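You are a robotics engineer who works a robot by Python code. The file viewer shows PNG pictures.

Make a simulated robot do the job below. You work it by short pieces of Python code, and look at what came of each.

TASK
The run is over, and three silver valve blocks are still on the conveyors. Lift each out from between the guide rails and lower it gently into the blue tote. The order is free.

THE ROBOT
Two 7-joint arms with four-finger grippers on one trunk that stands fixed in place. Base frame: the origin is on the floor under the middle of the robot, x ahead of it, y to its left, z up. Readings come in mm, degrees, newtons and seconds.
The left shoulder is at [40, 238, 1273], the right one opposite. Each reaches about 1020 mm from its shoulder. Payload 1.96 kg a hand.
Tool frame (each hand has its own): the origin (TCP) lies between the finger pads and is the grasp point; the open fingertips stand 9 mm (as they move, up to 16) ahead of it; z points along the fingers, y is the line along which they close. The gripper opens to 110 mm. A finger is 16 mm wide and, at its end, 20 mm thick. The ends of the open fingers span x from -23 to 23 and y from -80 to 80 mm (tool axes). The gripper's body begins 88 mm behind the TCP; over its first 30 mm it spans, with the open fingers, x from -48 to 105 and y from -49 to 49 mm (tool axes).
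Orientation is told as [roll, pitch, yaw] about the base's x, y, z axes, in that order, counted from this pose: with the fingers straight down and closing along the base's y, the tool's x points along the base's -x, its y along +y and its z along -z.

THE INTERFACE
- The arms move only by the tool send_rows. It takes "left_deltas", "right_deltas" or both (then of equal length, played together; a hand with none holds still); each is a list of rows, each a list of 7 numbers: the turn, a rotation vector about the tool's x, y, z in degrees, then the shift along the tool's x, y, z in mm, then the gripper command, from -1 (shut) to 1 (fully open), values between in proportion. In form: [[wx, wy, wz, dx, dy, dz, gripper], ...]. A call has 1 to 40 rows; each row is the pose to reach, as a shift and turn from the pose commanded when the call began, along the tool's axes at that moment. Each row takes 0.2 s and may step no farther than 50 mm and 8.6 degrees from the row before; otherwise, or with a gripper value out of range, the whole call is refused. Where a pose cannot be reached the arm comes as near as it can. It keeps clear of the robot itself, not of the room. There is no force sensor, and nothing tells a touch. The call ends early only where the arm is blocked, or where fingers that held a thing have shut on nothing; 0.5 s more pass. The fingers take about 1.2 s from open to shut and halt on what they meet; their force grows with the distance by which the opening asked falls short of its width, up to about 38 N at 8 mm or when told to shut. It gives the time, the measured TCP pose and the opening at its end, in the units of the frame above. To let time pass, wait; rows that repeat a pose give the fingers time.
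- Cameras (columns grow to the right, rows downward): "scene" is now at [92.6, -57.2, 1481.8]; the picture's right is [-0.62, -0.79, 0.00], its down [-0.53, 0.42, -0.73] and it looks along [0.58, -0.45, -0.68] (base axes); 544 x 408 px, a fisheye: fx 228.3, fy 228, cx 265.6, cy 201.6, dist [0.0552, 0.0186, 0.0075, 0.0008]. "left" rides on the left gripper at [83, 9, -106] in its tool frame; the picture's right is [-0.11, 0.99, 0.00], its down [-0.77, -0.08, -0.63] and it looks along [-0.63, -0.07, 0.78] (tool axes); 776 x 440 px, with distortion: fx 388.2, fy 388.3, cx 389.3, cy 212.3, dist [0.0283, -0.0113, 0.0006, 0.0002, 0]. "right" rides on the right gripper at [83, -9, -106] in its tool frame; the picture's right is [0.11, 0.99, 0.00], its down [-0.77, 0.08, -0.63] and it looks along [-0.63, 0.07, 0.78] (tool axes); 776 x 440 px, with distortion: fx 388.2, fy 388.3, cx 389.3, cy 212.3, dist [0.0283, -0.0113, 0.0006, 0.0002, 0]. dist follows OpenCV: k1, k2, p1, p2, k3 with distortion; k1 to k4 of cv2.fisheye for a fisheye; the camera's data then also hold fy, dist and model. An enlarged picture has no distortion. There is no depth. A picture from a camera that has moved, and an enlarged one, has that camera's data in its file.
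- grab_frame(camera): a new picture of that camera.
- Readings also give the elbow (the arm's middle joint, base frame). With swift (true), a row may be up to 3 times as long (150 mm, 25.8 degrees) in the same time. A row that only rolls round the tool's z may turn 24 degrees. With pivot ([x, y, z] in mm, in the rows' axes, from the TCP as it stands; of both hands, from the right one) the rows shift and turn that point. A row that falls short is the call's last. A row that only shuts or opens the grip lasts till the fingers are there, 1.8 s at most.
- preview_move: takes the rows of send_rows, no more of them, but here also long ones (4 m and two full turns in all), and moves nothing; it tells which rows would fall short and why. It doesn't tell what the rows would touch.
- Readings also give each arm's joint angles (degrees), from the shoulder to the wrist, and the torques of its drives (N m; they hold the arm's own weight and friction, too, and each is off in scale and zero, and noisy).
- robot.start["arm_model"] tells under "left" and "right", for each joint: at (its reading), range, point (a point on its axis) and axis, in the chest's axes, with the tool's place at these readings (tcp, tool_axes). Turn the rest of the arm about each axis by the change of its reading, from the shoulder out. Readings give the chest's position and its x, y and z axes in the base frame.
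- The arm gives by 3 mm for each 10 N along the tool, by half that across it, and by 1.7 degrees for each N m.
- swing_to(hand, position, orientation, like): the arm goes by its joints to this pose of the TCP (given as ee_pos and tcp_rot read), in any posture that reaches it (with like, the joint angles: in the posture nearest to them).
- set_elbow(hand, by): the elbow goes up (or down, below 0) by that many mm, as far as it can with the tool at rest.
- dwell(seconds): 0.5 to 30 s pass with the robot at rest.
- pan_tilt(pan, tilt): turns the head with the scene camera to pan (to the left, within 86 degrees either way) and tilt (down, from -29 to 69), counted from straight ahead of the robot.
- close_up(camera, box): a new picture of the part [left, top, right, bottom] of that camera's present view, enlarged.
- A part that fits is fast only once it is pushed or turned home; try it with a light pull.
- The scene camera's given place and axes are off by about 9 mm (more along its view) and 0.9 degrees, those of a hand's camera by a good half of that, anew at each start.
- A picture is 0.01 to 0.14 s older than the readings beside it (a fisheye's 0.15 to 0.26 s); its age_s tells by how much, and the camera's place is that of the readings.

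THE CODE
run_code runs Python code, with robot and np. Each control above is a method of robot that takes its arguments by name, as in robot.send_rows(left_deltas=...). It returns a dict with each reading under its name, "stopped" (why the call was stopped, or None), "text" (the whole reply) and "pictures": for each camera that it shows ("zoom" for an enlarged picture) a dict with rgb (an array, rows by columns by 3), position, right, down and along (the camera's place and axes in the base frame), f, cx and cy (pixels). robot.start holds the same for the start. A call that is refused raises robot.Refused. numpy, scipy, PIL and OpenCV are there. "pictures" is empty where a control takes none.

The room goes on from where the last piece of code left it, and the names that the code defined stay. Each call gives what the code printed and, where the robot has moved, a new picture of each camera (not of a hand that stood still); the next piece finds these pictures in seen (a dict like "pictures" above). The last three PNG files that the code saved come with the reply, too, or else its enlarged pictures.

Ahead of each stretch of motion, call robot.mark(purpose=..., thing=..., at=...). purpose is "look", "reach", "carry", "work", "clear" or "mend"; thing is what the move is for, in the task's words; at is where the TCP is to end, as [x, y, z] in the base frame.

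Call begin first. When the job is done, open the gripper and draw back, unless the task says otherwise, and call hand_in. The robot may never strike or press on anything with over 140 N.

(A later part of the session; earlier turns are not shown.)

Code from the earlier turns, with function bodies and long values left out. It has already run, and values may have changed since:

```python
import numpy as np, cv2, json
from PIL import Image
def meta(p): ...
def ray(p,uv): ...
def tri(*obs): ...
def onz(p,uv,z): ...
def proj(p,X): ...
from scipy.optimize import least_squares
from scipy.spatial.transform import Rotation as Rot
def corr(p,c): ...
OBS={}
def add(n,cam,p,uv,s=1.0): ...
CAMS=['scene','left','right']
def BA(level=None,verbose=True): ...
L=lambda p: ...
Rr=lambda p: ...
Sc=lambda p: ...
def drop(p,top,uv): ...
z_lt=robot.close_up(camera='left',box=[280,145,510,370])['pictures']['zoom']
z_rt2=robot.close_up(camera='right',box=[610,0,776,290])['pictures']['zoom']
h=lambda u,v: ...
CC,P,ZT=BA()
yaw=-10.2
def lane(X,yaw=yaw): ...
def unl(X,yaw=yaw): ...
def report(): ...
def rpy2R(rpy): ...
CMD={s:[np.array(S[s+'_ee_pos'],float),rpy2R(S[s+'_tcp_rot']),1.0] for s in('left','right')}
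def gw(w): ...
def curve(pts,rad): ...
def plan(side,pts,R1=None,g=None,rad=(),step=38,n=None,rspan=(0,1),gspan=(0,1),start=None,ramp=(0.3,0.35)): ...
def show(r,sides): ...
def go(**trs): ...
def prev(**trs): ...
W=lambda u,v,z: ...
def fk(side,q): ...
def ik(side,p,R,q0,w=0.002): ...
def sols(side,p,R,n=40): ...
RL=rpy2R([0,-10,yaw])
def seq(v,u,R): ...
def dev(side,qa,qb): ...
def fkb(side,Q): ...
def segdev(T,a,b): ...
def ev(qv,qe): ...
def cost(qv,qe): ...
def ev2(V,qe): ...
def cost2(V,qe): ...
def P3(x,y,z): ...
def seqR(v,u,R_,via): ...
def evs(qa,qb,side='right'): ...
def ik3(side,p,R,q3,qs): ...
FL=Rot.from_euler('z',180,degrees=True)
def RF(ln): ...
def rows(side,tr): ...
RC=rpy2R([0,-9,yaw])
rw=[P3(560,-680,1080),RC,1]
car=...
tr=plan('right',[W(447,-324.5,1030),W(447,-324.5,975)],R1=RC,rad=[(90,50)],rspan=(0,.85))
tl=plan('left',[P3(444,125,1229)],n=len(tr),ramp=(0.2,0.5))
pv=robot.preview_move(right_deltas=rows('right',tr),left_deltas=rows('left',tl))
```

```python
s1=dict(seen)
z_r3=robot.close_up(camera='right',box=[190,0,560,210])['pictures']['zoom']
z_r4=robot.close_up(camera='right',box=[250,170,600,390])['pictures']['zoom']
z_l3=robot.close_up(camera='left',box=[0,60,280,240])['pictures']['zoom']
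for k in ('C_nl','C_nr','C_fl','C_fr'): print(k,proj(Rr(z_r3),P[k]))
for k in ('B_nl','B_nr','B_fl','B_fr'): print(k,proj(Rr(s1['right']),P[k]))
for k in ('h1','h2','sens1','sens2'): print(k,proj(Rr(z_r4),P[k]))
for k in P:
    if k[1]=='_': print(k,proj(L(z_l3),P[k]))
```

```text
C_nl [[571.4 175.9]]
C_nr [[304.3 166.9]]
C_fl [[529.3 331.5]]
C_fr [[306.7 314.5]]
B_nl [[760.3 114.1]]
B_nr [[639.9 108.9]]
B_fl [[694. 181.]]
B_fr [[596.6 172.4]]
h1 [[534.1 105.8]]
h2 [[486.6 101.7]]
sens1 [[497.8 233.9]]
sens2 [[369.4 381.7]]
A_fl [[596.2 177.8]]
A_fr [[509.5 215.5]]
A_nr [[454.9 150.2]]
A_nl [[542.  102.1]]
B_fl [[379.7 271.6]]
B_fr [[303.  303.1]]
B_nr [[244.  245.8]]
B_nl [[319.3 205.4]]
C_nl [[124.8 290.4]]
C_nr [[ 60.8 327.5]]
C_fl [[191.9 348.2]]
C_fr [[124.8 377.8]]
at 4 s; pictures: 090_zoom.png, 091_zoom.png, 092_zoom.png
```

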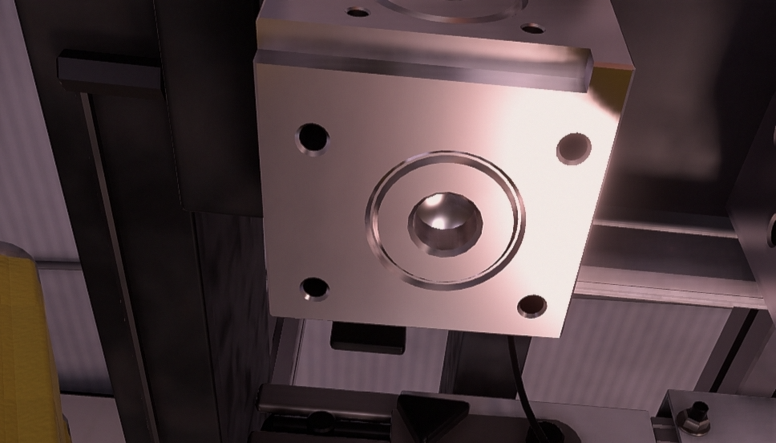

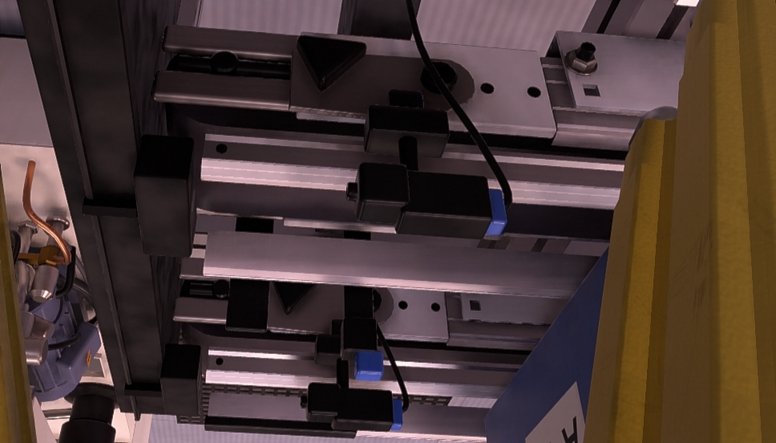

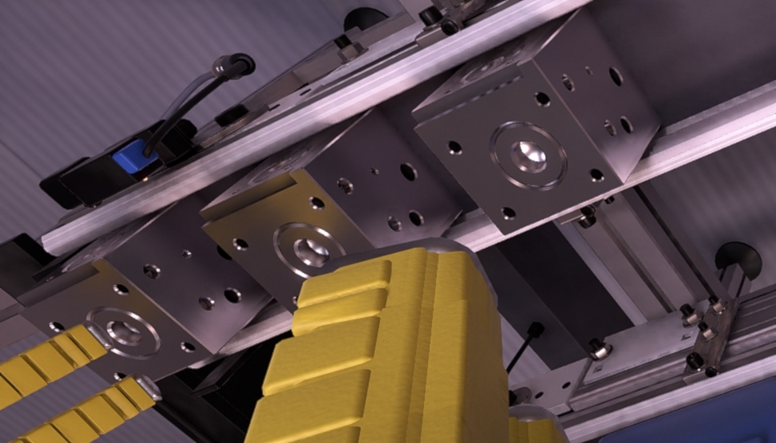

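```python
for k,uv in {'C_nl':(573,148),'C_nr':(312,138),'C_fl':(532,306),'C_fr':(314,288)}.items(): add(k,'right',z_r3,uv,1.5)
for k,uv in {'B_nl':(758,102),'B_nr':(637.5,96),'B_fl':(694,169.5)}.items(): add(k,'right',s1['right'],uv,1)
for k,uv in {'h1':(534,92),'h2':(487,88)}.items(): add(k,'right',z_r4,uv,1)
add('sens1','right',z_r4,(497,213),6);add('sens2','right',z_r4,(369,366),4)
for k,uv in {'A_fl':(597,175.5),'A_fr':(508,213.5),'A_nr':(455,147.5),'A_nl':(542,99.5),'B_nr':(240.5,244.5),'B_nl':(317,203),'C_nl':(121,290),'C_nr':(57,327),'C_fl':(188,347)}.items(): add(k,'left',z_l3,uv,1)
add('stop2a','right',z_rt2,h(574,196),2);add('stop2a','right',z_r4,(191,180),2)
add('stop2b','right',z_rt2,h(583,362),2);add('stop2b','right',z_r4,(192,257),2)
add('stop2c','right',z_rt2,h(527,370),2);add('stop2c','right',z_r4,(143,253),2)
add('post2','right',z_rt2,h(455,305),2);add('post2','right',z_r4,(84,212),2)
add('rail2n','right',z_rt2,h(596,184),2);add('rail2n','right',z_r4,(201,180),2)
add('rail2f','right',z_rt2,h(605,393),2);add('rail2f','right',z_r4,(204,275),2)
from scipy.sparse import lil_matrix
def vkey(c,p): return (c,)+tuple(np.round(p['position']))
def fproj(p,cs,X):
    R=np.stack([p['right'],p['down'],p['along']],1);o=p['position']+R@cs[:3]
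    R=R@cv2.Rodrigues(np.radians(cs[3:]))[0];c=(X-o)@R;x,y=c[0]/c[2],c[1]/c[2]
    if 'dist' in p:
        k1,k2,p1,p2,_=p['dist'];r2=x*x+y*y;f=1+k1*r2+k2*r2*r2
        x,y=x*f+2*p1*x*y+p2*(r2+2*x*x),y*f+p1*(r2+2*y*y)+2*p2*x*y
    return np.array([p['f']*x+p['cx'],p.get('fy',p['f'])*y+p['cy']])
def BA(verbose=True):
    global VC
    names=list(OBS);X0=[P[n] if n in P else tri(*[(p,uv) for c,p,uv,s in OBS[n]])[0] for n in names]
    views=sorted({vkey(c,p) for n in names for c,p,uv,s in OBS[n]});nv=len(views);o=19+6*nv
    ob=[(i,CAMS.index(c),views.index(vkey(c,p)),p,uv,s) for i,n in enumerate(names) for c,p,uv,s in OBS[n]]
    lv=[i for i,n in enumerate(names) if n[:2] in('A_','B_','C_')]
    sg=np.r_[np.outer([1,.55,.55],[4.5,4.5,7,.6,.6,.6]).ravel(),1e4,np.tile([.7,.7,.7,.12,.12,.12],nv)]
    x0=np.r_[np.zeros(18),ZT,np.zeros(6*nv),np.ravel(X0)]
    def res(x):
        C=x[:18].reshape(3,6);V=x[19:o].reshape(-1,6);X=x[o:].reshape(-1,3)
        return np.concatenate([(x[:o]-x0[:o])/sg]+[(fproj(p,C[ci]+V[vi],X[i])-uv)/s for i,ci,vi,p,uv,s in ob]+[(X[lv,2]-x[18])/0.4])
    s=least_squares(res,x0,loss='soft_l1',f_scale=2,max_nfev=15)
    sd=np.sqrt(np.diag(np.linalg.inv(s.jac.T@s.jac)))
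    C=dict(zip(CAMS,s.x[:18].reshape(3,6)));Pn=dict(zip(names,s.x[o:].reshape(-1,3)));VC=dict(zip(views,s.x[19:o].reshape(-1,6)))
    print('cost',s.cost,'zt',s.x[18],sd[18])
    for c in C: print(c,np.round(C[c],2).tolist())
    rr=s.fun[o:o+2*len(ob)].reshape(-1,2)
    print('bad',[(names[b[0]],CAMS[b[1]],r_) for b,r_ in zip(ob,rr) if abs(r_).max()>2])
    if verbose:
        for i,n in enumerate(names): print(n,'lane',lane(Pn[n]),sd[o+3*i:o+3+3*i])
    return C,Pn,s.x[18]
VC={}
L=lambda p:corr(p,CC['left']+VC.get(vkey('left',p),0));Rr=lambda p:corr(p,CC['right']+VC.get(vkey('right',p),0));Sc=lambda p:corr(p,CC['scene']+VC.get(vkey('scene',p),0))
CC,P,ZT=BA();report()
print('C corners from right',lane([onz(Rr(z_r3),uv,ZT) for uv in [(254,64),(271,316),(559,337),(634,68)]]))
```

```text
cost 39.50012902848228 zt 909.4540365891162 2.728495008763253
scene [0.15, -1.45, -1.42, 0.36, -0.22, 0.45]
left [-1.55, 0.96, 2.43, 0.04, 0.33, 0.11]
right [-1.78, 2.83, -1.45, 0.22, 0.24, -0.02]
bad []
A_fl lane [472.6 -23.3 909.4] [2.4 2.1 2.7]
A_fr lane [473.  -76.6 909.5] [2.4 2.1 2.7]
A_nr lane [434.5 -76.8 909.4] [2.4 2.  2.7]
A_nl lane [430.8 -22.7 909.4] [2.4 2.1 2.7]
B_fl lane [ 473.8 -161.5  909.6] [2.4 2.1 2.7]
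B_fr lane [ 473.6 -214.6  909.6] [2.5 2.2 2.8]
B_nr lane [ 435.3 -215.1  909.3] [2.4 2.1 2.7]
B_nl lane [ 432.3 -160.6  909.4] [2.4 2.  2.7]
C_nl lane [ 431.4 -296.4  909.4] [2.5 2.2 2.7]
C_nr lane [ 435.  -350.   909.6] [2.5 2.3 2.8]
C_fl lane [ 472.8 -296.4  909.4] [2.5 2.2 2.7]
C_fr lane [ 473.4 -349.3  909.5] [2.5 2.4 2.8]
ribl lane [637.5 -20.7 939.6] [7.4 3.3 8.8]
ribr lane [ 634.9 -136.8  943.3] [3.2 2.6 3.5]
tnr lane [ 637.9 -168.9  982.3] [3.4 2.7 3.7]
sens2 lane [ 738.3 -270.8  910.1] [3.5 2.9 3.6]
sens1 lane [ 613.4 -237.4  896.5] [3.  2.5 3.4]
railend lane [ 722.  -359.7  866.3] [4.2 3.6 5.5]
sp0 lane [752.5 -40.8 874.8] [3.7 2.8 3.8]
sp1 lane [783.4 -37.8 875.9] [3.9 2.8 3.8]
sp2 lane [825.1 -46.2 875.6] [4.2 2.9 3.9]
sp3 lane [840.8 -49.  875.5] [4.3 3.  3.9]
in_nr lane [ 644.4 -162.1  986.4] [3.  2.4 3. ]
in_nl lane [642.3   6.8 988. ] [5.2 2.7 5.7]
in_fr lane [ 908.6 -161.8  987.5] [9.5 5.3 6.7]
h1 lane [ 629.3 -202.1  811. ] [3.  2.5 3.3]
h2 lane [ 629.  -225.7  810.9] [3.  2.5 3.4]
stop2a lane [ 653.8 -365.3  857.3] [3.8 2.8 3.9]
stop2b lane [ 724.2 -365.7  857.8] [4.2 3.  4. ]
stop2c lane [ 722.9 -390.6  858.3] [4.1 3.1 3.9]
post2 lane [ 689.1 -417.6  856.9] [3.8 3.1 3.8]
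rail2n lane [ 648.8 -359.3  861. ] [3.7 2.8 3.7]
rail2f lane [ 738.7 -358.5  860.4] [4.3 3.  3.9]
rim z 987.2782384004031 floor z 875.4303705722764  (lane coords below)
near edge [[ 639.6 -145.8  987.3]
 [ 638.5  -10.1  987.3]]
left edge [[665.5   8.5 987.3]
 [880.4   8.4 987.3]]
right edge [[ 659.6 -164.4  987.3]
 [ 881.  -165.1  987.3]]
far edge [[ 914.2 -145.7  987.3]
 [ 914.9   -6.1  987.3]]
floor edges [[ 728.9 -159.6  875.4]
 [ 889.9 -161.5  875.4]
 [ 909.3 -141.7  875.4]
 [ 908.8  -13.4  875.4]
 [ 908.1   10.9  875.4]
 [ 749.4    4.7  875.4]]
A corners [[419.8 -87.5 909.5]
 [482.4 -87.5 909.5]
 [482.  -14.  909.5]]
B corners [[ 420.2 -225.5  909.5]
 [ 482.7 -225.8  909.5]
 [ 482.5 -152.6  909.5]
 [ 414.8 -152.   909.5]]
C corners [[ 420.8 -360.   909.5]
 [ 483.1 -360.3  909.5]
 [ 481.7 -286.8  909.5]
 [ 414.2 -287.7  909.5]]
B bottom [ 448.8 -235.4  839.9] [ 380.7 -223.1  839.8]
{'sens1': array([ 613.4, -237.4,  896.5]), 'sens2': array([ 738.3, -270.8,  910.1]), 'railend': array([ 722. , -359.7,  866.3])}
C corners from right [[ 421.2 -361.2  909.5]
 [ 482.7 -359.9  909.5]
 [ 481.5 -287.7  909.5]
 [ 414.2 -288.9  909.5]]
at 4 s; pictures: none, as the robot has not moved
```

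```python
tr=plan('right',[W(448,-323,888.5)],step=25)
tr.append([tr[-1][0],tr[-1][1],-1])
robot.mark(purpose='reach',thing='silver valve block at the end of the lane',at=list(map(float,tr[-1][0])))
r=go(right=tr);rC=r
z=robot.close_up(camera='left',box=[0,110,180,270])['pictures']['zoom']
```

```text
stopped None t 7.4
right pos [382.7, -397.8, 888.1] lane [ 447.1 -323.7  888.1] cmd lane [ 448.  -323.   888.5] rot [-0.2, -9.1, -10.4] w 75.6
   q [100.3, -14.4, 134.6, 134.0, 106.0, 67.5, 42.7] tau [29.49, -0.67, -8.17, -0.56, 0.31, 0.35, -0.15] elbow [470.9, -153.2, 1327.7]
at 7 s; pictures: scene, right, 094_zoom.png
```

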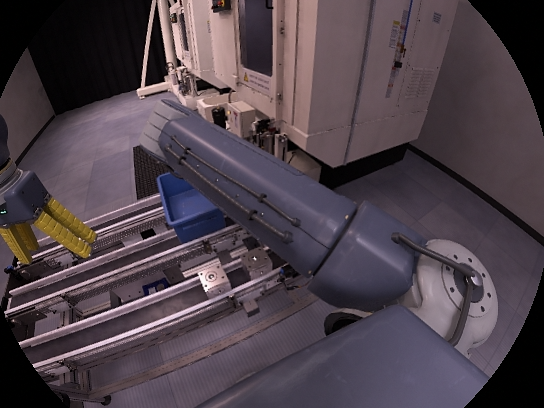

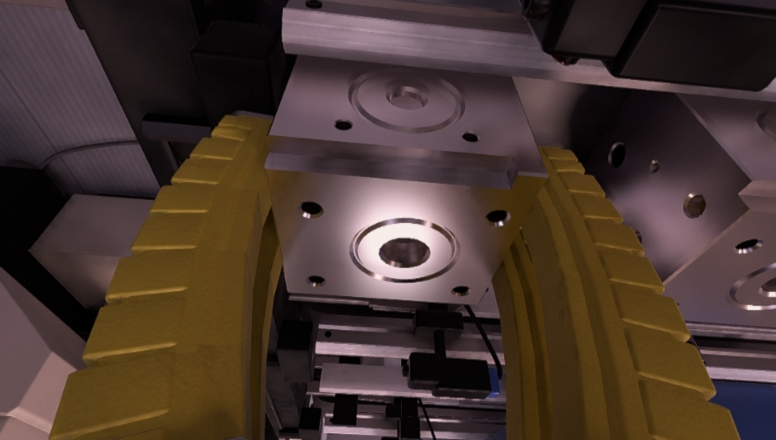

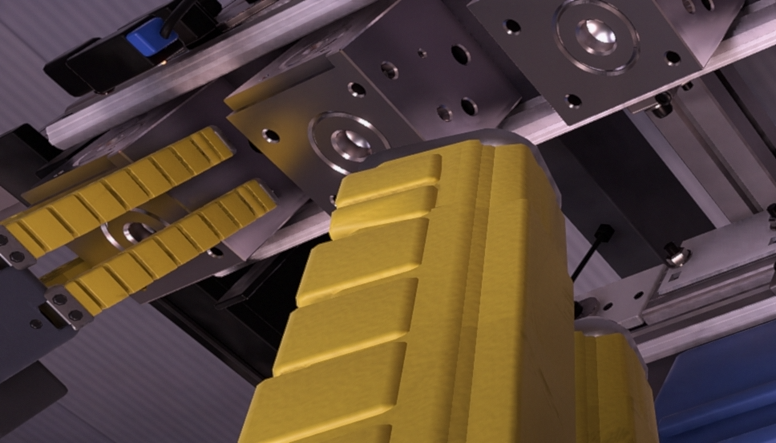

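```python
gC=seen['right']
tr=plan('right',[W(448,-323,975)],step=28)
robot.mark(purpose='carry',thing='silver valve block, into the blue tote',at=list(map(float,W(858,-78,923))))
r=go(right=tr)
```

```text
stopped None t 9.5
right pos [384.7, -398.4, 974.5] lane [ 449.2 -324.   974.5] cmd lane [ 448. -323.  975.] rot [-0.2, -9.1, -10.4] w 75.6
   q [112.1, -15.8, 130.4, 138.6, 94.2, 64.6, 47.7] tau [30.89, -0.8, -7.74, -2.19, 0.35, 0.37, -0.05] elbow [448.2, -143.5, 1414.9]
at 10 s; pictures: scene, right
```

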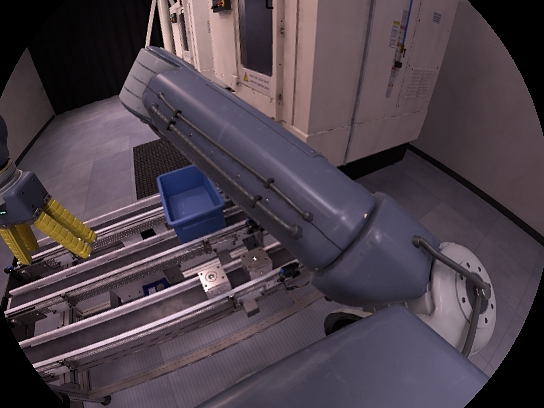

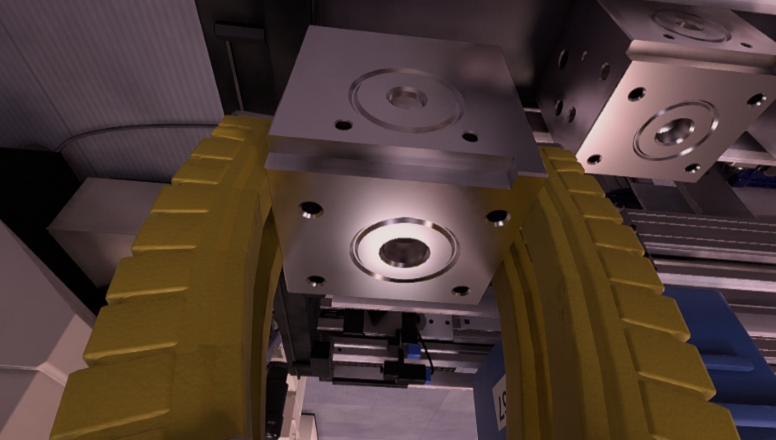

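```python
s2=seen['right']
for k,uv in {'C_nl':(498,218),'C_nr':(311.5,210),'C_fl':(461,291),'C_fr':(316,281)}.items(): print(k,proj(Rr(gC),P[k]),uv)
tp=[onz(Rr(s2),uv,ZT+86.4) for uv in [(266,166),(547,175),(290,295),(479,305)]]
print(lane(tp),lane(drop(Rr(s2),tp[1],(501,45))))
tr=plan('right',[W(470,-322,1060),W(735,-200,1065),W(856,-78,1062),W(856,-78,1030)],rad=[(70,110),(70,70),(45,25)],step=40)
print(np.array([lane(t[0]) for t in tr]))
pv=robot.preview_move(right_deltas=rows('right',tr+[[W(858,-78,920),RC,-1]]));print(len(tr),pv['text'])
if pv['text'].startswith('every'):
    r=go(right=tr)
```

```text
C_nl [[493.1 221.4]] (498, 218)
C_nr [[305.  215.1]] (311.5, 210)
C_fl [[458.8 295. ]] (461, 291)
C_fr [[312.9 285.9]] (316, 281)
[[ 417.9 -359.   995.9]
 [ 412.7 -289.9  995.9]
 [ 479.9 -358.4  995.9]
 [ 478.  -288.8  995.9]] [ 412.2 -289.2  926.1]
[[ 448.8 -323.   978.1]
 [ 451.9 -322.8  989.9]
 [ 459.3 -321.6 1010.4]
 [ 477.4 -315.8 1033.9]
 [ 507.  -304.  1051.4]
 [ 542.  -288.7 1059.8]
 [ 577.7 -272.4 1062. ]
 [ 613.5 -255.9 1062.7]
 [ 649.3 -239.5 1063.4]
 [ 684.9 -222.7 1064. ]
 [ 719.1 -203.2 1064.4]
 [ 751.  -180.2 1064.3]
 [ 780.4 -154.2 1063.9]
 [ 806.7 -127.7 1063.2]
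 [ 829.9 -104.3 1062.4]
 [ 847.7  -86.3 1056.2]
 [ 855.6  -78.4 1042.4]
 [ 856.   -78.  1032.6]
 [ 856.   -78.  1030. ]]
19 every row is in reach
stopped None t 13.8
right pos [830.6, -228.9, 1029.0] lane [ 858.   -78.2 1029. ] cmd lane [ 856.  -78. 1030.] rot [-0.1, -9.0, -10.5] w 75.6
   q [99.4, -17.1, 124.9, 44.0, 39.1, 78.5, 147.6] tau [51.18, 1.84, -9.51, -9.03, -0.17, -0.23, -0.22] elbow [469.4, -135.6, 1324.8]
at 14 s; pictures: scene, right
```

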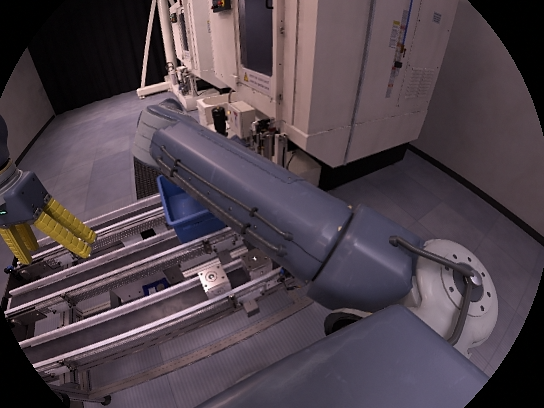

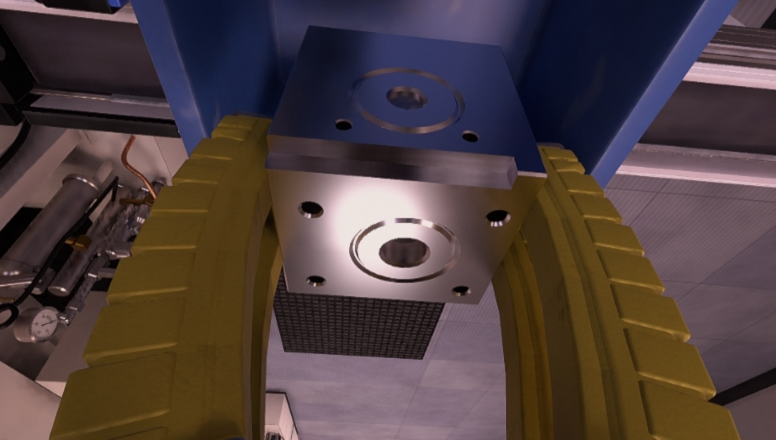

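```python
s3=seen['right']
def draw(p,segs,name,sc=2,gam=0.65):
    im=(255*(p['rgb']/255.)**gam).astype(np.uint8);im=cv2.resize(im,None,fx=sc,fy=sc,interpolation=cv2.INTER_CUBIC)
    for a,b,col in segs:
        X=a+(b-a)*np.linspace(0,1,40)[:,None];c=(X-p['position'])
        X=X[(c@p['along'])/np.linalg.norm(c,axis=1)>0.55]
        if len(X):
            for u,v in proj(p,X): cv2.circle(im,(int((u+.5)*sc),int((v+.5)*sc)),1,col,-1)
    Image.fromarray(im).save(name)
def rect(u0,u1,v0,v1,z,col):
    c=[W(u0,v0,z),W(u1,v0,z),W(u1,v1,z),W(u0,v1,z)];return [(c[i],c[(i+1)%4],col) for i in range(4)]
TOTE=rect(639,914.5,-164.7,8.5,987.3,(255,0,0))+rect(643,909,-161,5,875.4,(0,255,0))+[(P['sp%d'%i],P['sp%d'%i],(255,255,0)) for i in range(4)]
def blk(u,v,zb): return rect(u-34,u+34,v-36.5,v+36.5,zb,(0,255,255))+rect(u-34,u+34,v-36.5,v+36.5,zb+69.5,(255,0,255))
z_l4=robot.close_up(camera='left',box=[225,230,425,430])['pictures']['zoom']
z_r5=robot.close_up(camera='right',box=[330,0,570,136])['pictures']['zoom']
draw(Rr(s3),TOTE+blk(858,-78.5,981),'a.png');draw(L(z_l4),TOTE+blk(858,-78.5,981),'b.png');draw(Rr(z_r5),TOTE,'c.png',sc=1)
```

```text
at 14 s; pictures: a.png, b.png, c.png
```

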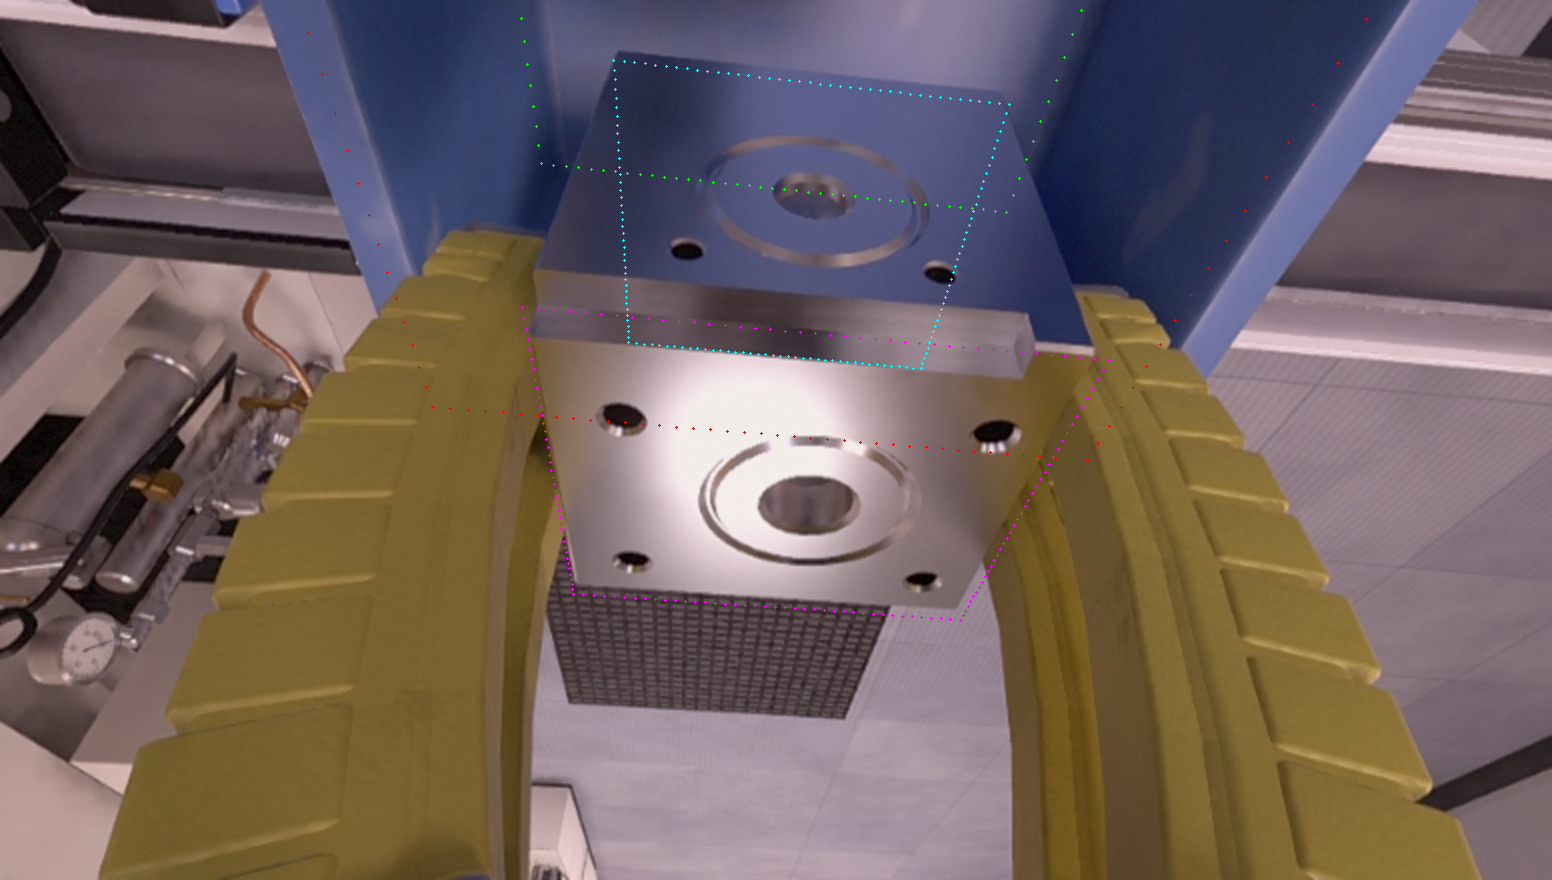

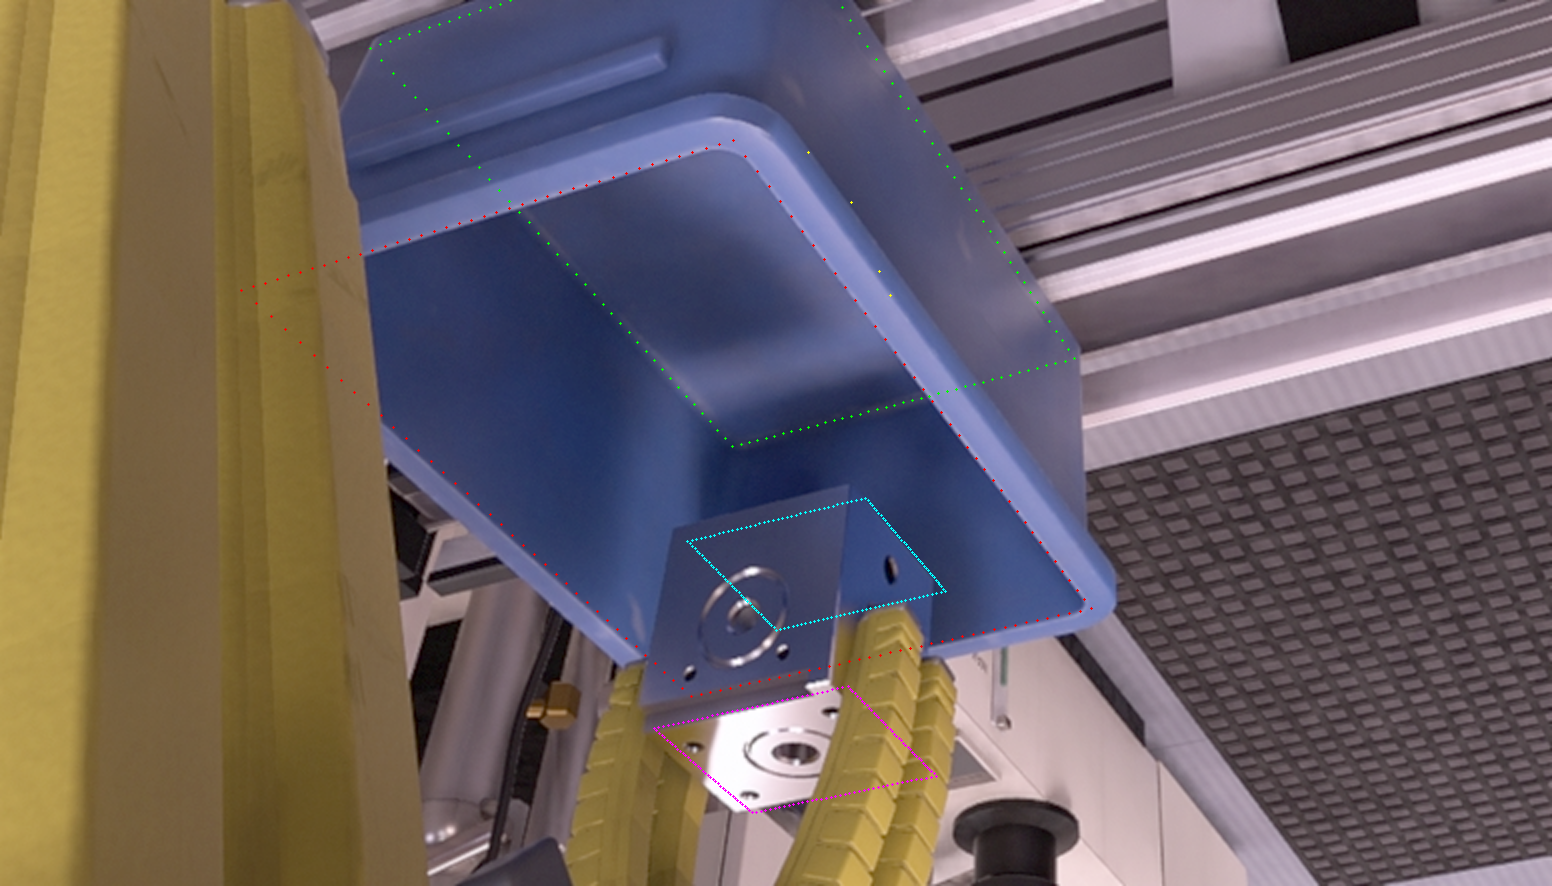

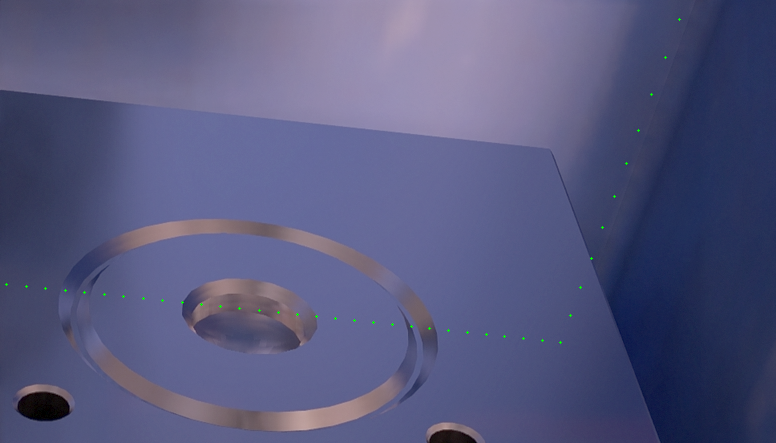

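```python
add('sp3','right',z_r5,(403,17),6)
for k,a,b in [('Hnl',(498,218),(830,713)),('Hnr',(311.5,210),(694,748)),('Hfr',(316,281),(749,796)),('Hbl',(501,45),(849,485)),('Hbr',(309,25.5),(674,527))]:
    add(k,'right',s3,a,1.2);add(k,'left',z_l4,h(*b),1)
add('in_nl','left',z_l4,h(728,151),2);add('in_fl','left',z_l4,h(1084,603),2);add('in_fl','left',z_lt,h(1140,750),2)
CC,P,ZT=BA(False)
for k in P:
    if k[0] in 'Hsi' or k=='C_nl': print(k,lane(P[k]))
zr=np.mean([P[k][2] for k in('in_nr','in_nl','in_fr','in_fl')])
print('rim from right',lane([onz(Rr(s3),h(*uv),zr) for uv in [(313,0),(410,270),(1410,0),(1178,345)]]))
print('floor from right',lane([onz(Rr(s3),h(*uv),875) for uv in [(541,0),(556,140),(1098,0),(1040,160)]]))
report()
```

```text
cost 111.45921331302137 zt 909.376035642296 2.5477969805007206
scene [0.0, -0.09, -0.13, 0.41, -0.21, 0.41]
left [-0.56, 0.22, 0.98, -0.08, 0.28, 0.16]
right [-0.44, 0.59, -0.56, 0.07, 0.09, -0.14]
bad [('B_nr', 'right', array([2.1, 0.5])), ('B_nl', 'right', array([ 2.7, -0.1])), ('C_nr', 'right', array([-2.6,  1.1])), ('C_fr', 'right', array([-2.1,  2.3])), ('stop2b', 'right', array([-0.1, -2.1])), ('Hnl', 'left', array([-2.5, -1.6])), ('Hfr', 'right', array([1.4, 3.6])), ('Hfr', 'left', array([-3.2, -3.2])), ('Hbr', 'right', array([-4.3, -4. ])), ('Hbr', 'left', array([2.6, 0.4]))]
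C_nl [ 430.9 -296.3  909.4]
sens2 [ 738.3 -270.8  910.1]
sens1 [ 613.4 -237.4  896.4]
sp0 [752.5 -40.8 874.8]
sp1 [783.4 -37.8 875.9]
sp2 [825.1 -46.2 875.6]
sp3 [840.9 -48.9 875.5]
in_nr [ 644.4 -162.1  986.3]
in_nl [642.3   6.8 988. ]
in_fr [ 908.6 -161.8  987.5]
stop2a [ 653.8 -365.2  857.4]
stop2b [ 724.2 -365.6  857.8]
stop2c [ 722.9 -390.6  858.4]
Hnl [ 831.7  -53.9 1054.2]
Hnr [ 826.1 -100.3 1061. ]
Hfr [ 861.1 -100.4 1059.7]
Hbl [818.  -45.4 980.6]
Hbr [ 818.1 -115.4  980.5]
in_fl [909.3   6.2 988. ]
rim from right [[ 814.4 -160.8  987.5]
 [ 866.9 -158.4  987.5]
 [ 795.1   11.   987.5]
 [ 866.9    9.9  987.5]]
floor from right [[ 852.2 -154.6  875. ]
 [ 895.8 -155.   875. ]
 [ 834.1    6.8  875. ]
 [ 883.9    7.8  875. ]]
rim z 987.276666941124 floor z 875.439137438089  (lane coords below)
near edge [[ 639.9 -145.8  987.3]
 [ 638.8   -9.6  987.3]]
left edge [[666.    8.9 987.3]
 [881.9   8.6 987.3]]
right edge [[ 660.  -164.5  987.3]
 [ 882.7 -165.6  987.3]]
far edge [[ 916.  -146.1  987.3]
 [ 916.6   -6.   987.3]]
floor edges [[ 729.5 -159.7  875.4]
 [ 891.2 -161.8  875.4]
 [ 910.7 -142.   875.4]
 [ 910.1  -13.3  875.4]
 [ 907.6   10.3  875.4]
 [ 749.2    3.8  875.4]]
A corners [[419.6 -87.  909.4]
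 [482.2 -87.1 909.4]
 [481.9 -13.4 909.4]]
B corners [[ 419.9 -225.4  909.4]
 [ 482.5 -225.8  909.4]
 [ 482.4 -152.4  909.4]
 [ 414.5 -151.7  909.4]]
C corners [[ 420.3 -360.3  909.4]
 [ 482.9 -360.7  909.4]
 [ 481.5 -286.9  909.4]
 [ 413.8 -287.7  909.4]]
B bottom [ 448.8 -235.1  839.9] [ 380.5 -222.7  839.7]
{'sens1': array([ 613.4, -237.4,  896.4]), 'sens2': array([ 738.3, -270.8,  910.1]), 'railend': array([ 722. , -359.7,  866.3])}
at 14 s; pictures: none, as the robot has not moved
```

```python
import scipy.optimize as so, types
def gn(res,x0,**k):
    x=x0.copy()
    for it in range(6):
        r0=res(x);J=np.stack([(res(x+1e-3*e)-r0)/1e-3 for e in np.eye(len(x))],1)
        w=(1+(r0/2)**2)**-0.25 if it>0 else np.ones_like(r0)
        x=x-np.linalg.lstsq(J*w[:,None],r0*w,rcond=None)[0]
    r0=res(x);return types.SimpleNamespace(x=x,jac=J*w[:,None],fun=r0,cost=.5*r0@r0)
def least_squares(f,x0,**k): return gn(f,x0) if 'loss' in k else so.least_squares(f,x0,**k)
CC,P,ZT=BA(True)
for k,v in VC.items(): print(k,np.round(v,2).tolist())
zr=np.mean([P[k][2] for k in('in_nr','in_nl','in_fr','in_fl')])
print('rim from right',lane([onz(Rr(s3),h(*uv),zr) for uv in [(313,0),(410,270),(1410,0),(1178,345)]]))
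report()
```

```text
cost 14.034825665530793 zt 902.0139702051678 2.3725488698652097
scene [-0.34, -4.05, -7.75, 0.06, -0.15, 0.29]
left [2.21, -1.36, 3.0, 0.1, 0.32, -0.0]
right [-2.5, -0.02, -0.79, 0.01, -0.11, -0.19]
bad []
A_fl lane [473.6 -21.  902. ] [2.2 1.9 2.4]
A_fr lane [474.1 -75.2 902.1] [2.2 1.9 2.4]
A_nr lane [435.1 -75.5 902. ] [2.1 1.9 2.4]
A_nl lane [431.3 -20.6 902. ] [2.1 1.9 2.4]
B_fl lane [ 475.  -161.3  902.2] [2.2 2.  2.4]
B_fr lane [ 475.1 -215.4  902.1] [2.2 2.  2.4]
B_nr lane [ 436.1 -215.6  901.9] [2.2 2.  2.4]
B_nl lane [ 432.9 -160.3  902. ] [2.2 1.9 2.4]
C_nl lane [ 432.3 -298.   902. ] [2.2 2.  2.4]
C_nr lane [ 436.3 -353.   902. ] [2.3 2.1 2.4]
C_fl lane [ 474.5 -298.1  902. ] [2.3 2.1 2.4]
C_fr lane [ 475.4 -352.4  902. ] [2.3 2.2 2.4]
ribl lane [641.3 -18.2 931.9] [7.2 3.1 8.8]
ribr lane [ 638.2 -136.   935.9] [2.8 2.4 3.2]
tnr lane [ 641.1 -168.5  975.6] [3.  2.5 3.4]
sens2 lane [ 743.8 -272.   901.8] [3.  2.5 3.2]
sens1 lane [ 616.6 -237.9  887.9] [2.6 2.3 3. ]
railend lane [ 727.7 -362.5  856. ] [3.9 3.3 5.2]
sp0 lane [758.  -38.7 865.4] [2.9 2.4 3.2]
sp1 lane [789.6 -35.5 866.3] [3.  2.4 3.2]
sp2 lane [831.9 -44.  866. ] [3.2 2.5 3.3]
sp3 lane [848.1 -46.8 865.7] [2.9 2.4 3.2]
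in_nr lane [ 647.7 -161.5  979.9] [2.5 2.1 2.6]
in_nl lane [643.3   9.8 984. ] [2.9 2.3 3.3]
in_fr lane [ 916.2 -161.1  980.3] [9.2 5.1 6.5]
h1 lane [ 633.4 -202.9  801.6] [2.5 2.2 2.8]
h2 lane [ 633.5 -227.   801.4] [2.5 2.2 2.8]
stop2a lane [ 651.8 -368.4  857.5] [3.3 2.4 3.3]
stop2b lane [ 722.1 -369.   858. ] [3.7 2.6 3.4]
stop2c lane [ 720.7 -393.9  858.6] [3.6 2.6 3.4]
post2 lane [ 687.1 -420.7  857.1] [3.4 2.6 3.4]
rail2n lane [ 646.7 -362.6  860.9] [3.2 2.4 3.2]
rail2f lane [ 736.4 -362.   860.5] [3.8 2.6 3.5]
Hnl lane [ 841.2  -51.9 1045.7] [2.7 2.1 2.6]
Hnr lane [ 844.4 -105.9 1046. ] [3.1 2.3 2.9]
Hfr lane [ 883.4 -106.1 1045.7] [3.5 2.5 2.9]
Hbl lane [823.9 -43.8 971.1] [2.5 2.1 2.7]
Hbr lane [ 825.5 -117.8  969.4] [2.6 2.2 2.9]
in_fl lane [918.4  10.1 979.6] [8.1 4.4 5.8]
('left', np.float64(375.0), np.float64(171.0), np.float64(1336.0)) [0.2, -0.02, -0.02, 0.0, 0.1, 0.02]
('left', np.float64(376.0), np.float64(2.0), np.float64(1335.0)) [-0.03, -0.09, 0.12, 0.01, -0.05, -0.02]
('right', np.float64(284.0), np.float64(-390.0), np.float64(1064.0)) [0.04, 0.24, 0.05, 0.0, 0.01, -0.03]
('right', np.float64(397.0), np.float64(-510.0), np.float64(1329.0)) [-0.15, -0.09, 0.01, -0.01, -0.02, 0.01]
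('right', np.float64(733.0), np.float64(-221.0), np.float64(1120.0)) [-0.07, -0.15, -0.09, 0.01, -0.0, -0.01]
('scene', np.float64(93.0), np.float64(-57.0), np.float64(1482.0)) [-0.01, -0.09, -0.07, 0.0, -0.01, 0.01]
rim from right [[ 818.1 -166.5  981. ]
 [ 873.7 -164.3  981. ]
 [ 798.3   13.9  981. ]
 [ 874.3   13.2  981. ]]
rim z 981.4017632960766 floor z 865.8526752197828  (lane coords below)
near edge [[ 642.7 -144.4  981.4]
 [ 641.2   -7.1  981.4]]
left edge [[668.4  11.7 981.4]
 [885.2  12.  981.4]]
right edge [[ 663.  -163.3  981.4]
 [ 886.7 -163.4  981.4]]
far edge [[ 920.1 -143.7  981.4]
 [ 920.1   -2.6  981.4]]
floor edges [[ 734.8 -159.6  865.9]
 [ 898.3 -161.1  865.9]
 [ 917.9 -141.   865.9]
 [ 916.9  -10.5  865.9]
 [ 916.    13.2  865.9]
 [ 754.7    7.   865.9]]
A corners [[420.3 -86.3 902. ]
 [483.7 -86.2 902. ]
 [483.1 -11.6 902. ]]
B corners [[ 420.9 -226.4  902. ]
 [ 484.3 -226.5  902. ]
 [ 484.  -152.2  902. ]
 [ 415.3 -151.7  902. ]]
C corners [[ 421.8 -363.   902. ]
 [ 485.1 -363.1  902. ]
 [ 483.4 -288.4  902. ]
 [ 415.  -289.5  902. ]]
B bottom [ 450.2 -235.3  831.7] [ 381.1 -222.9  831.6]
{'sens1': array([ 616.6, -237.9,  887.9]), 'sens2': array([ 743.8, -272. ,  901.8]), 'railend': array([ 727.7, -362.5,  856. ])}
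at 14 s; pictures: none, as the robot has not moved
```

```python
tr=plan('right',[W(862,-75,975),W(862,-75,922.5)],rad=[(30,30)],step=20,ramp=(0.2,0.7))
print([round(t[0][2],1) for t in tr])
robot.mark(purpose='carry',thing='silver valve block, into the blue tote',at=list(map(float,tr[-1][0])))
r=go(right=tr)
z_l5=robot.close_up(camera='left',box=[225,230,425,430])['pictures']['zoom']
z_r6=robot.close_up(camera='right',box=[250,0,570,180])['pictures']['zoom']
```

```text
[np.float64(1023.6), np.float64(1006.1), np.float64(987.1), np.float64(968.6), np.float64(952.0), np.float64(938.5), np.float64(929.0), np.float64(923.8), np.float64(922.5)]
stopped None t 15.7
right pos [836.1, -226.6, 925.6] lane [863.  -75.  925.6] cmd lane [862.  -75.  922.5] rot [-0.1, -9.1, -10.5] w 75.6
   q [89.3, -13.9, 124.2, 34.6, 41.6, 72.6, 154.0] tau [44.3, 0.95, -5.91, -7.89, 0.21, -0.49, -0.29] elbow [475.1, -160.2, 1249.4]
at 16 s; pictures: scene, right, 104_zoom.png, 105_zoom.png
```

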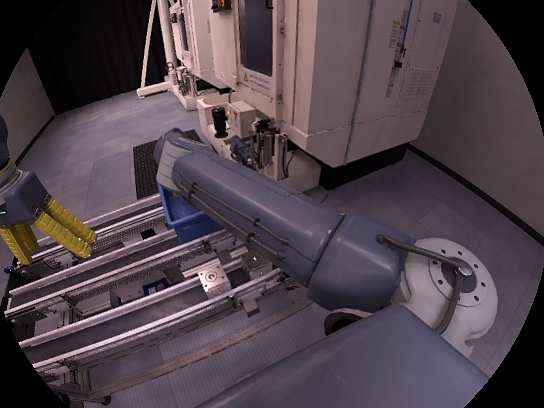

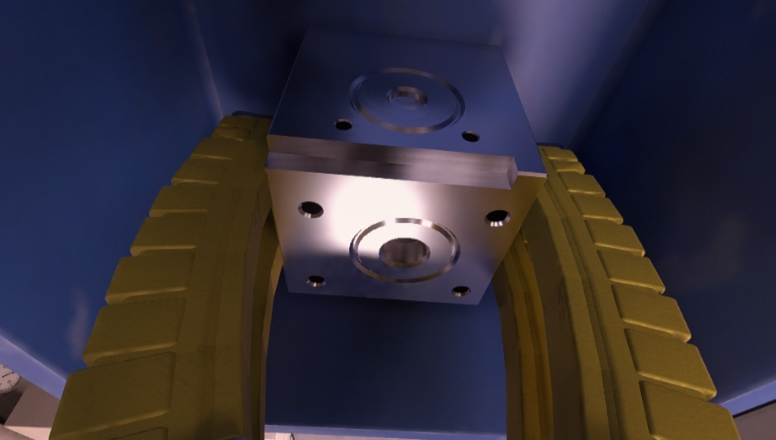

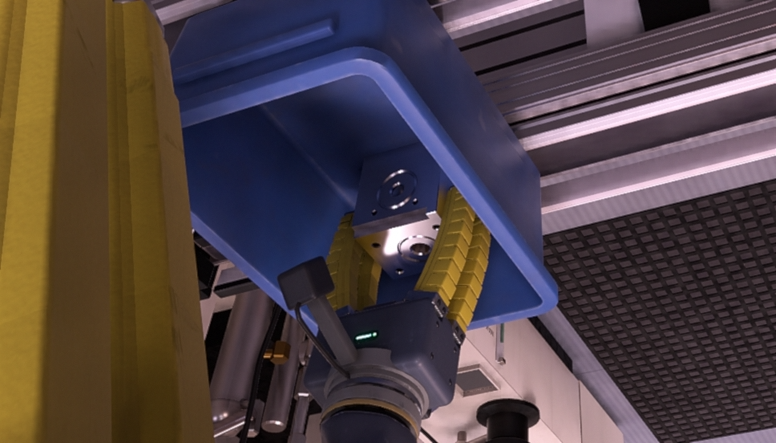

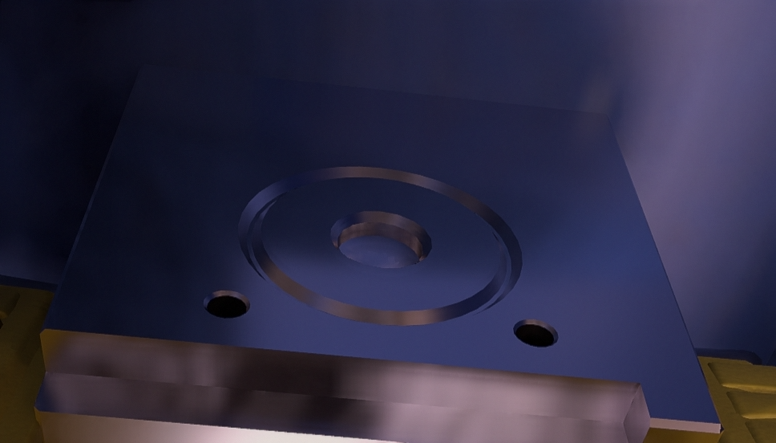

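```python
RA=RF(21);RB=RF(10)
def seqL(v,u,R_): return [[W(449,v,985),R_,1],[W(449,v,882),R_,1],[W(449,v,1000),R_,1],[W(560,(v-75)/2,1060),R_,1],[W(u,-75,1060),R_,1],[W(u,-75,915),R_,1],[W(u,-75,1030),R_,1]]
for rp in ((560,-680,1060),(500,-750,1060),(450,-800,1060),(400,-850,1060),(330,-880,1060)):
    tl=[CMD['left'],CMD['left'],CMD['left'],[W(430,100,1130),rpy2R([0,0,70]),1]]+seqL(-49,777,RA)+seqL(-189,692,RB)
    Rq=rpy2R([0,-9,-30])
    t=[[W(862,-75,1030),RC,1],[P3(750,-450,1050),RC,1]]+[[P3(*rp),Rq,1]]*(len(tl)-2)
    print(rp,end=' ');prev(left=tl,right=t)
```

```text
(560, -680, 1060) every row is in reach
(500, -750, 1060) every row is in reach
(450, -800, 1060) every row is in reach
(400, -850, 1060) every row is in reach
(330, -880, 1060) every row is in reach
at 16 s; pictures: scene
```

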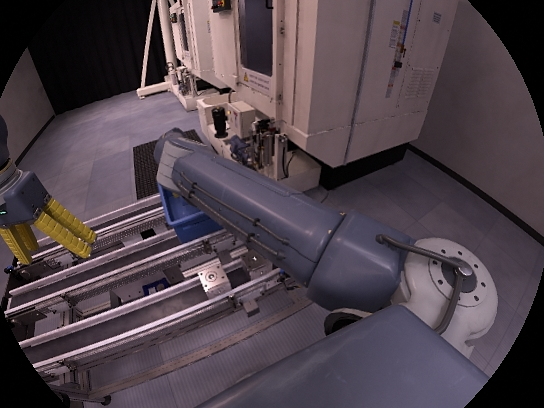

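```python
p,R_,_=CMD['right'];op=[p,R_,gw(95)]
tr=[op]+plan('right',[W(862,-75,1050),P3(520,-730,1070)],R1=rpy2R([0,-9,-25]),rad=[(45,70)],start=op,step=46,rspan=(.25,1),ramp=(0.35,0.3))
pv=robot.preview_move(right_deltas=rows('right',tr));print(len(tr),pv['text'])
if pv['text'].startswith('every'):
    robot.mark(purpose='clear',thing='silver valve block in the blue tote',at=list(map(float,tr[-1][0])))
    r=go(right=tr)
    z_l6=robot.close_up(camera='left',box=[225,230,425,430])['pictures']['zoom']
    z_s6=robot.close_up(camera='scene',box=[145,150,245,250])['pictures']['zoom']
```

```text
22 every row is in reach
stopped None t 21.2
right pos [520.1, -731.2, 1070.0] lane [ 641.4 -627.5 1070. ] cmd lane [ 641.1 -626.4 1070. ] rot [0.2, -9.1, -24.8] w 95.9
   q [116.1, 19.1, 119.1, 78.4, 44.5, 67.6, 100.0] tau [29.4, -8.95, -7.39, -9.06, 0.14, -0.07, -0.05] elbow [414.3, -410.2, 1436.7]
at 21 s; pictures: scene, right, 115_zoom.png, 116_zoom.png
```

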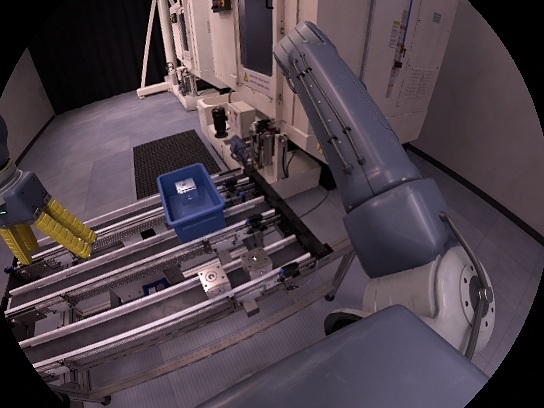

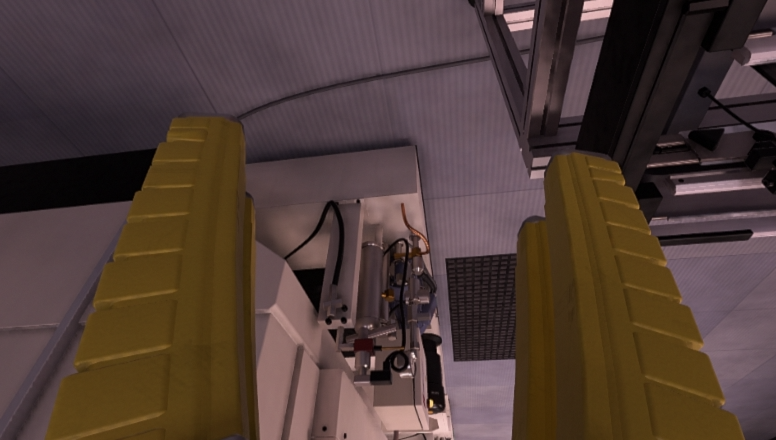

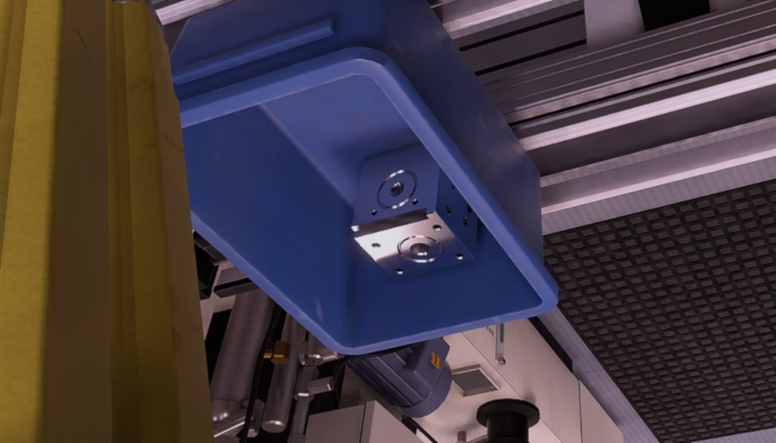

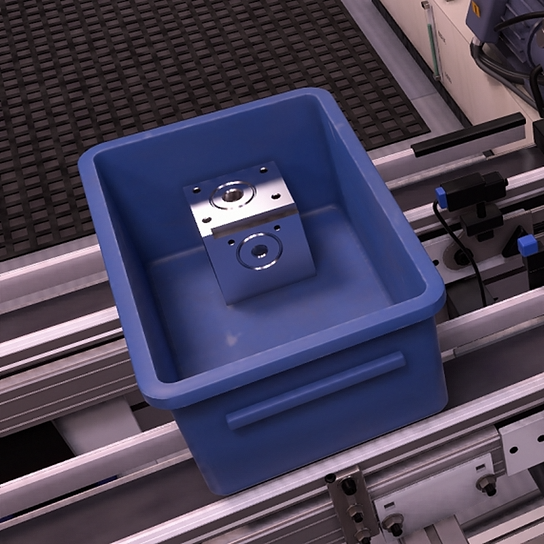

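```python
print('placed C',lane([tri((Sc(z_s6),a),(L(z_l6),b))[0] for a,b in [((206,220),(437,227)),((276,196),(376,245)),((263,170),(400,271)),((196,190),(460,257))]]))
n=28
tl=plan('left',[W(440,-49,1040),W(448,-49,962)],rad=[(150,60)],n=n,ramp=(0.25,0.3))
t=np.linspace(0,1,1001);v=np.clip(t/.1,0,1)*np.clip((1-t)/.18,0,1);F=np.cumsum(v);F/=F[-1]
ax=unl([0,-1.,0]);Rs=CMD['left'][1]
Rend=Rot.from_rotvec(ax*np.radians(21))*Rot.from_euler('z',196.4,degrees=True)*Rs
err=(RA*Rend.inv()).as_rotvec()
for i,f in enumerate(np.interp(np.arange(1,n+1)/n,t,F)):
    tl[i][1]=Rot.from_rotvec(err*f)*Rot.from_rotvec(ax*np.radians(21*f))*Rot.from_euler('z',196.4*f,degrees=True)*Rs
pv=robot.preview_move(left_deltas=rows('left',tl+seqL(-49,779,RA)[1:]));print(np.degrees(err),pv['text'])
if pv['text'].startswith('every'):
    robot.mark(purpose='reach',thing='leftmost silver valve block',at=list(map(float,tl[-1][0])))
    r=go(left=tl)
```

```text
placed C [[ 847.9  -48.4  941.5]
 [ 852.5 -104.1  940.7]
 [ 891.7 -103.5  941.1]
 [ 891.3  -49.4  941.3]]
[-0.2  0.  -0.1] every row is in reach
stopped None t 27.3
left pos [432.9, -126.6, 962.2] lane [448.5 -47.9 962.2] cmd lane [448. -49. 962.] rot [-0.2, 21.0, 169.8] w 110.0
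   q [87.8, -1.0, -104.1, 115.9, -150.6, 103.4, 78.2] tau [26.95, -0.58, 11.44, 1.33, -0.44, -0.03, 0.06] elbow [479.3, 201.1, 1247.8]
at 27 s; pictures: scene, left
```

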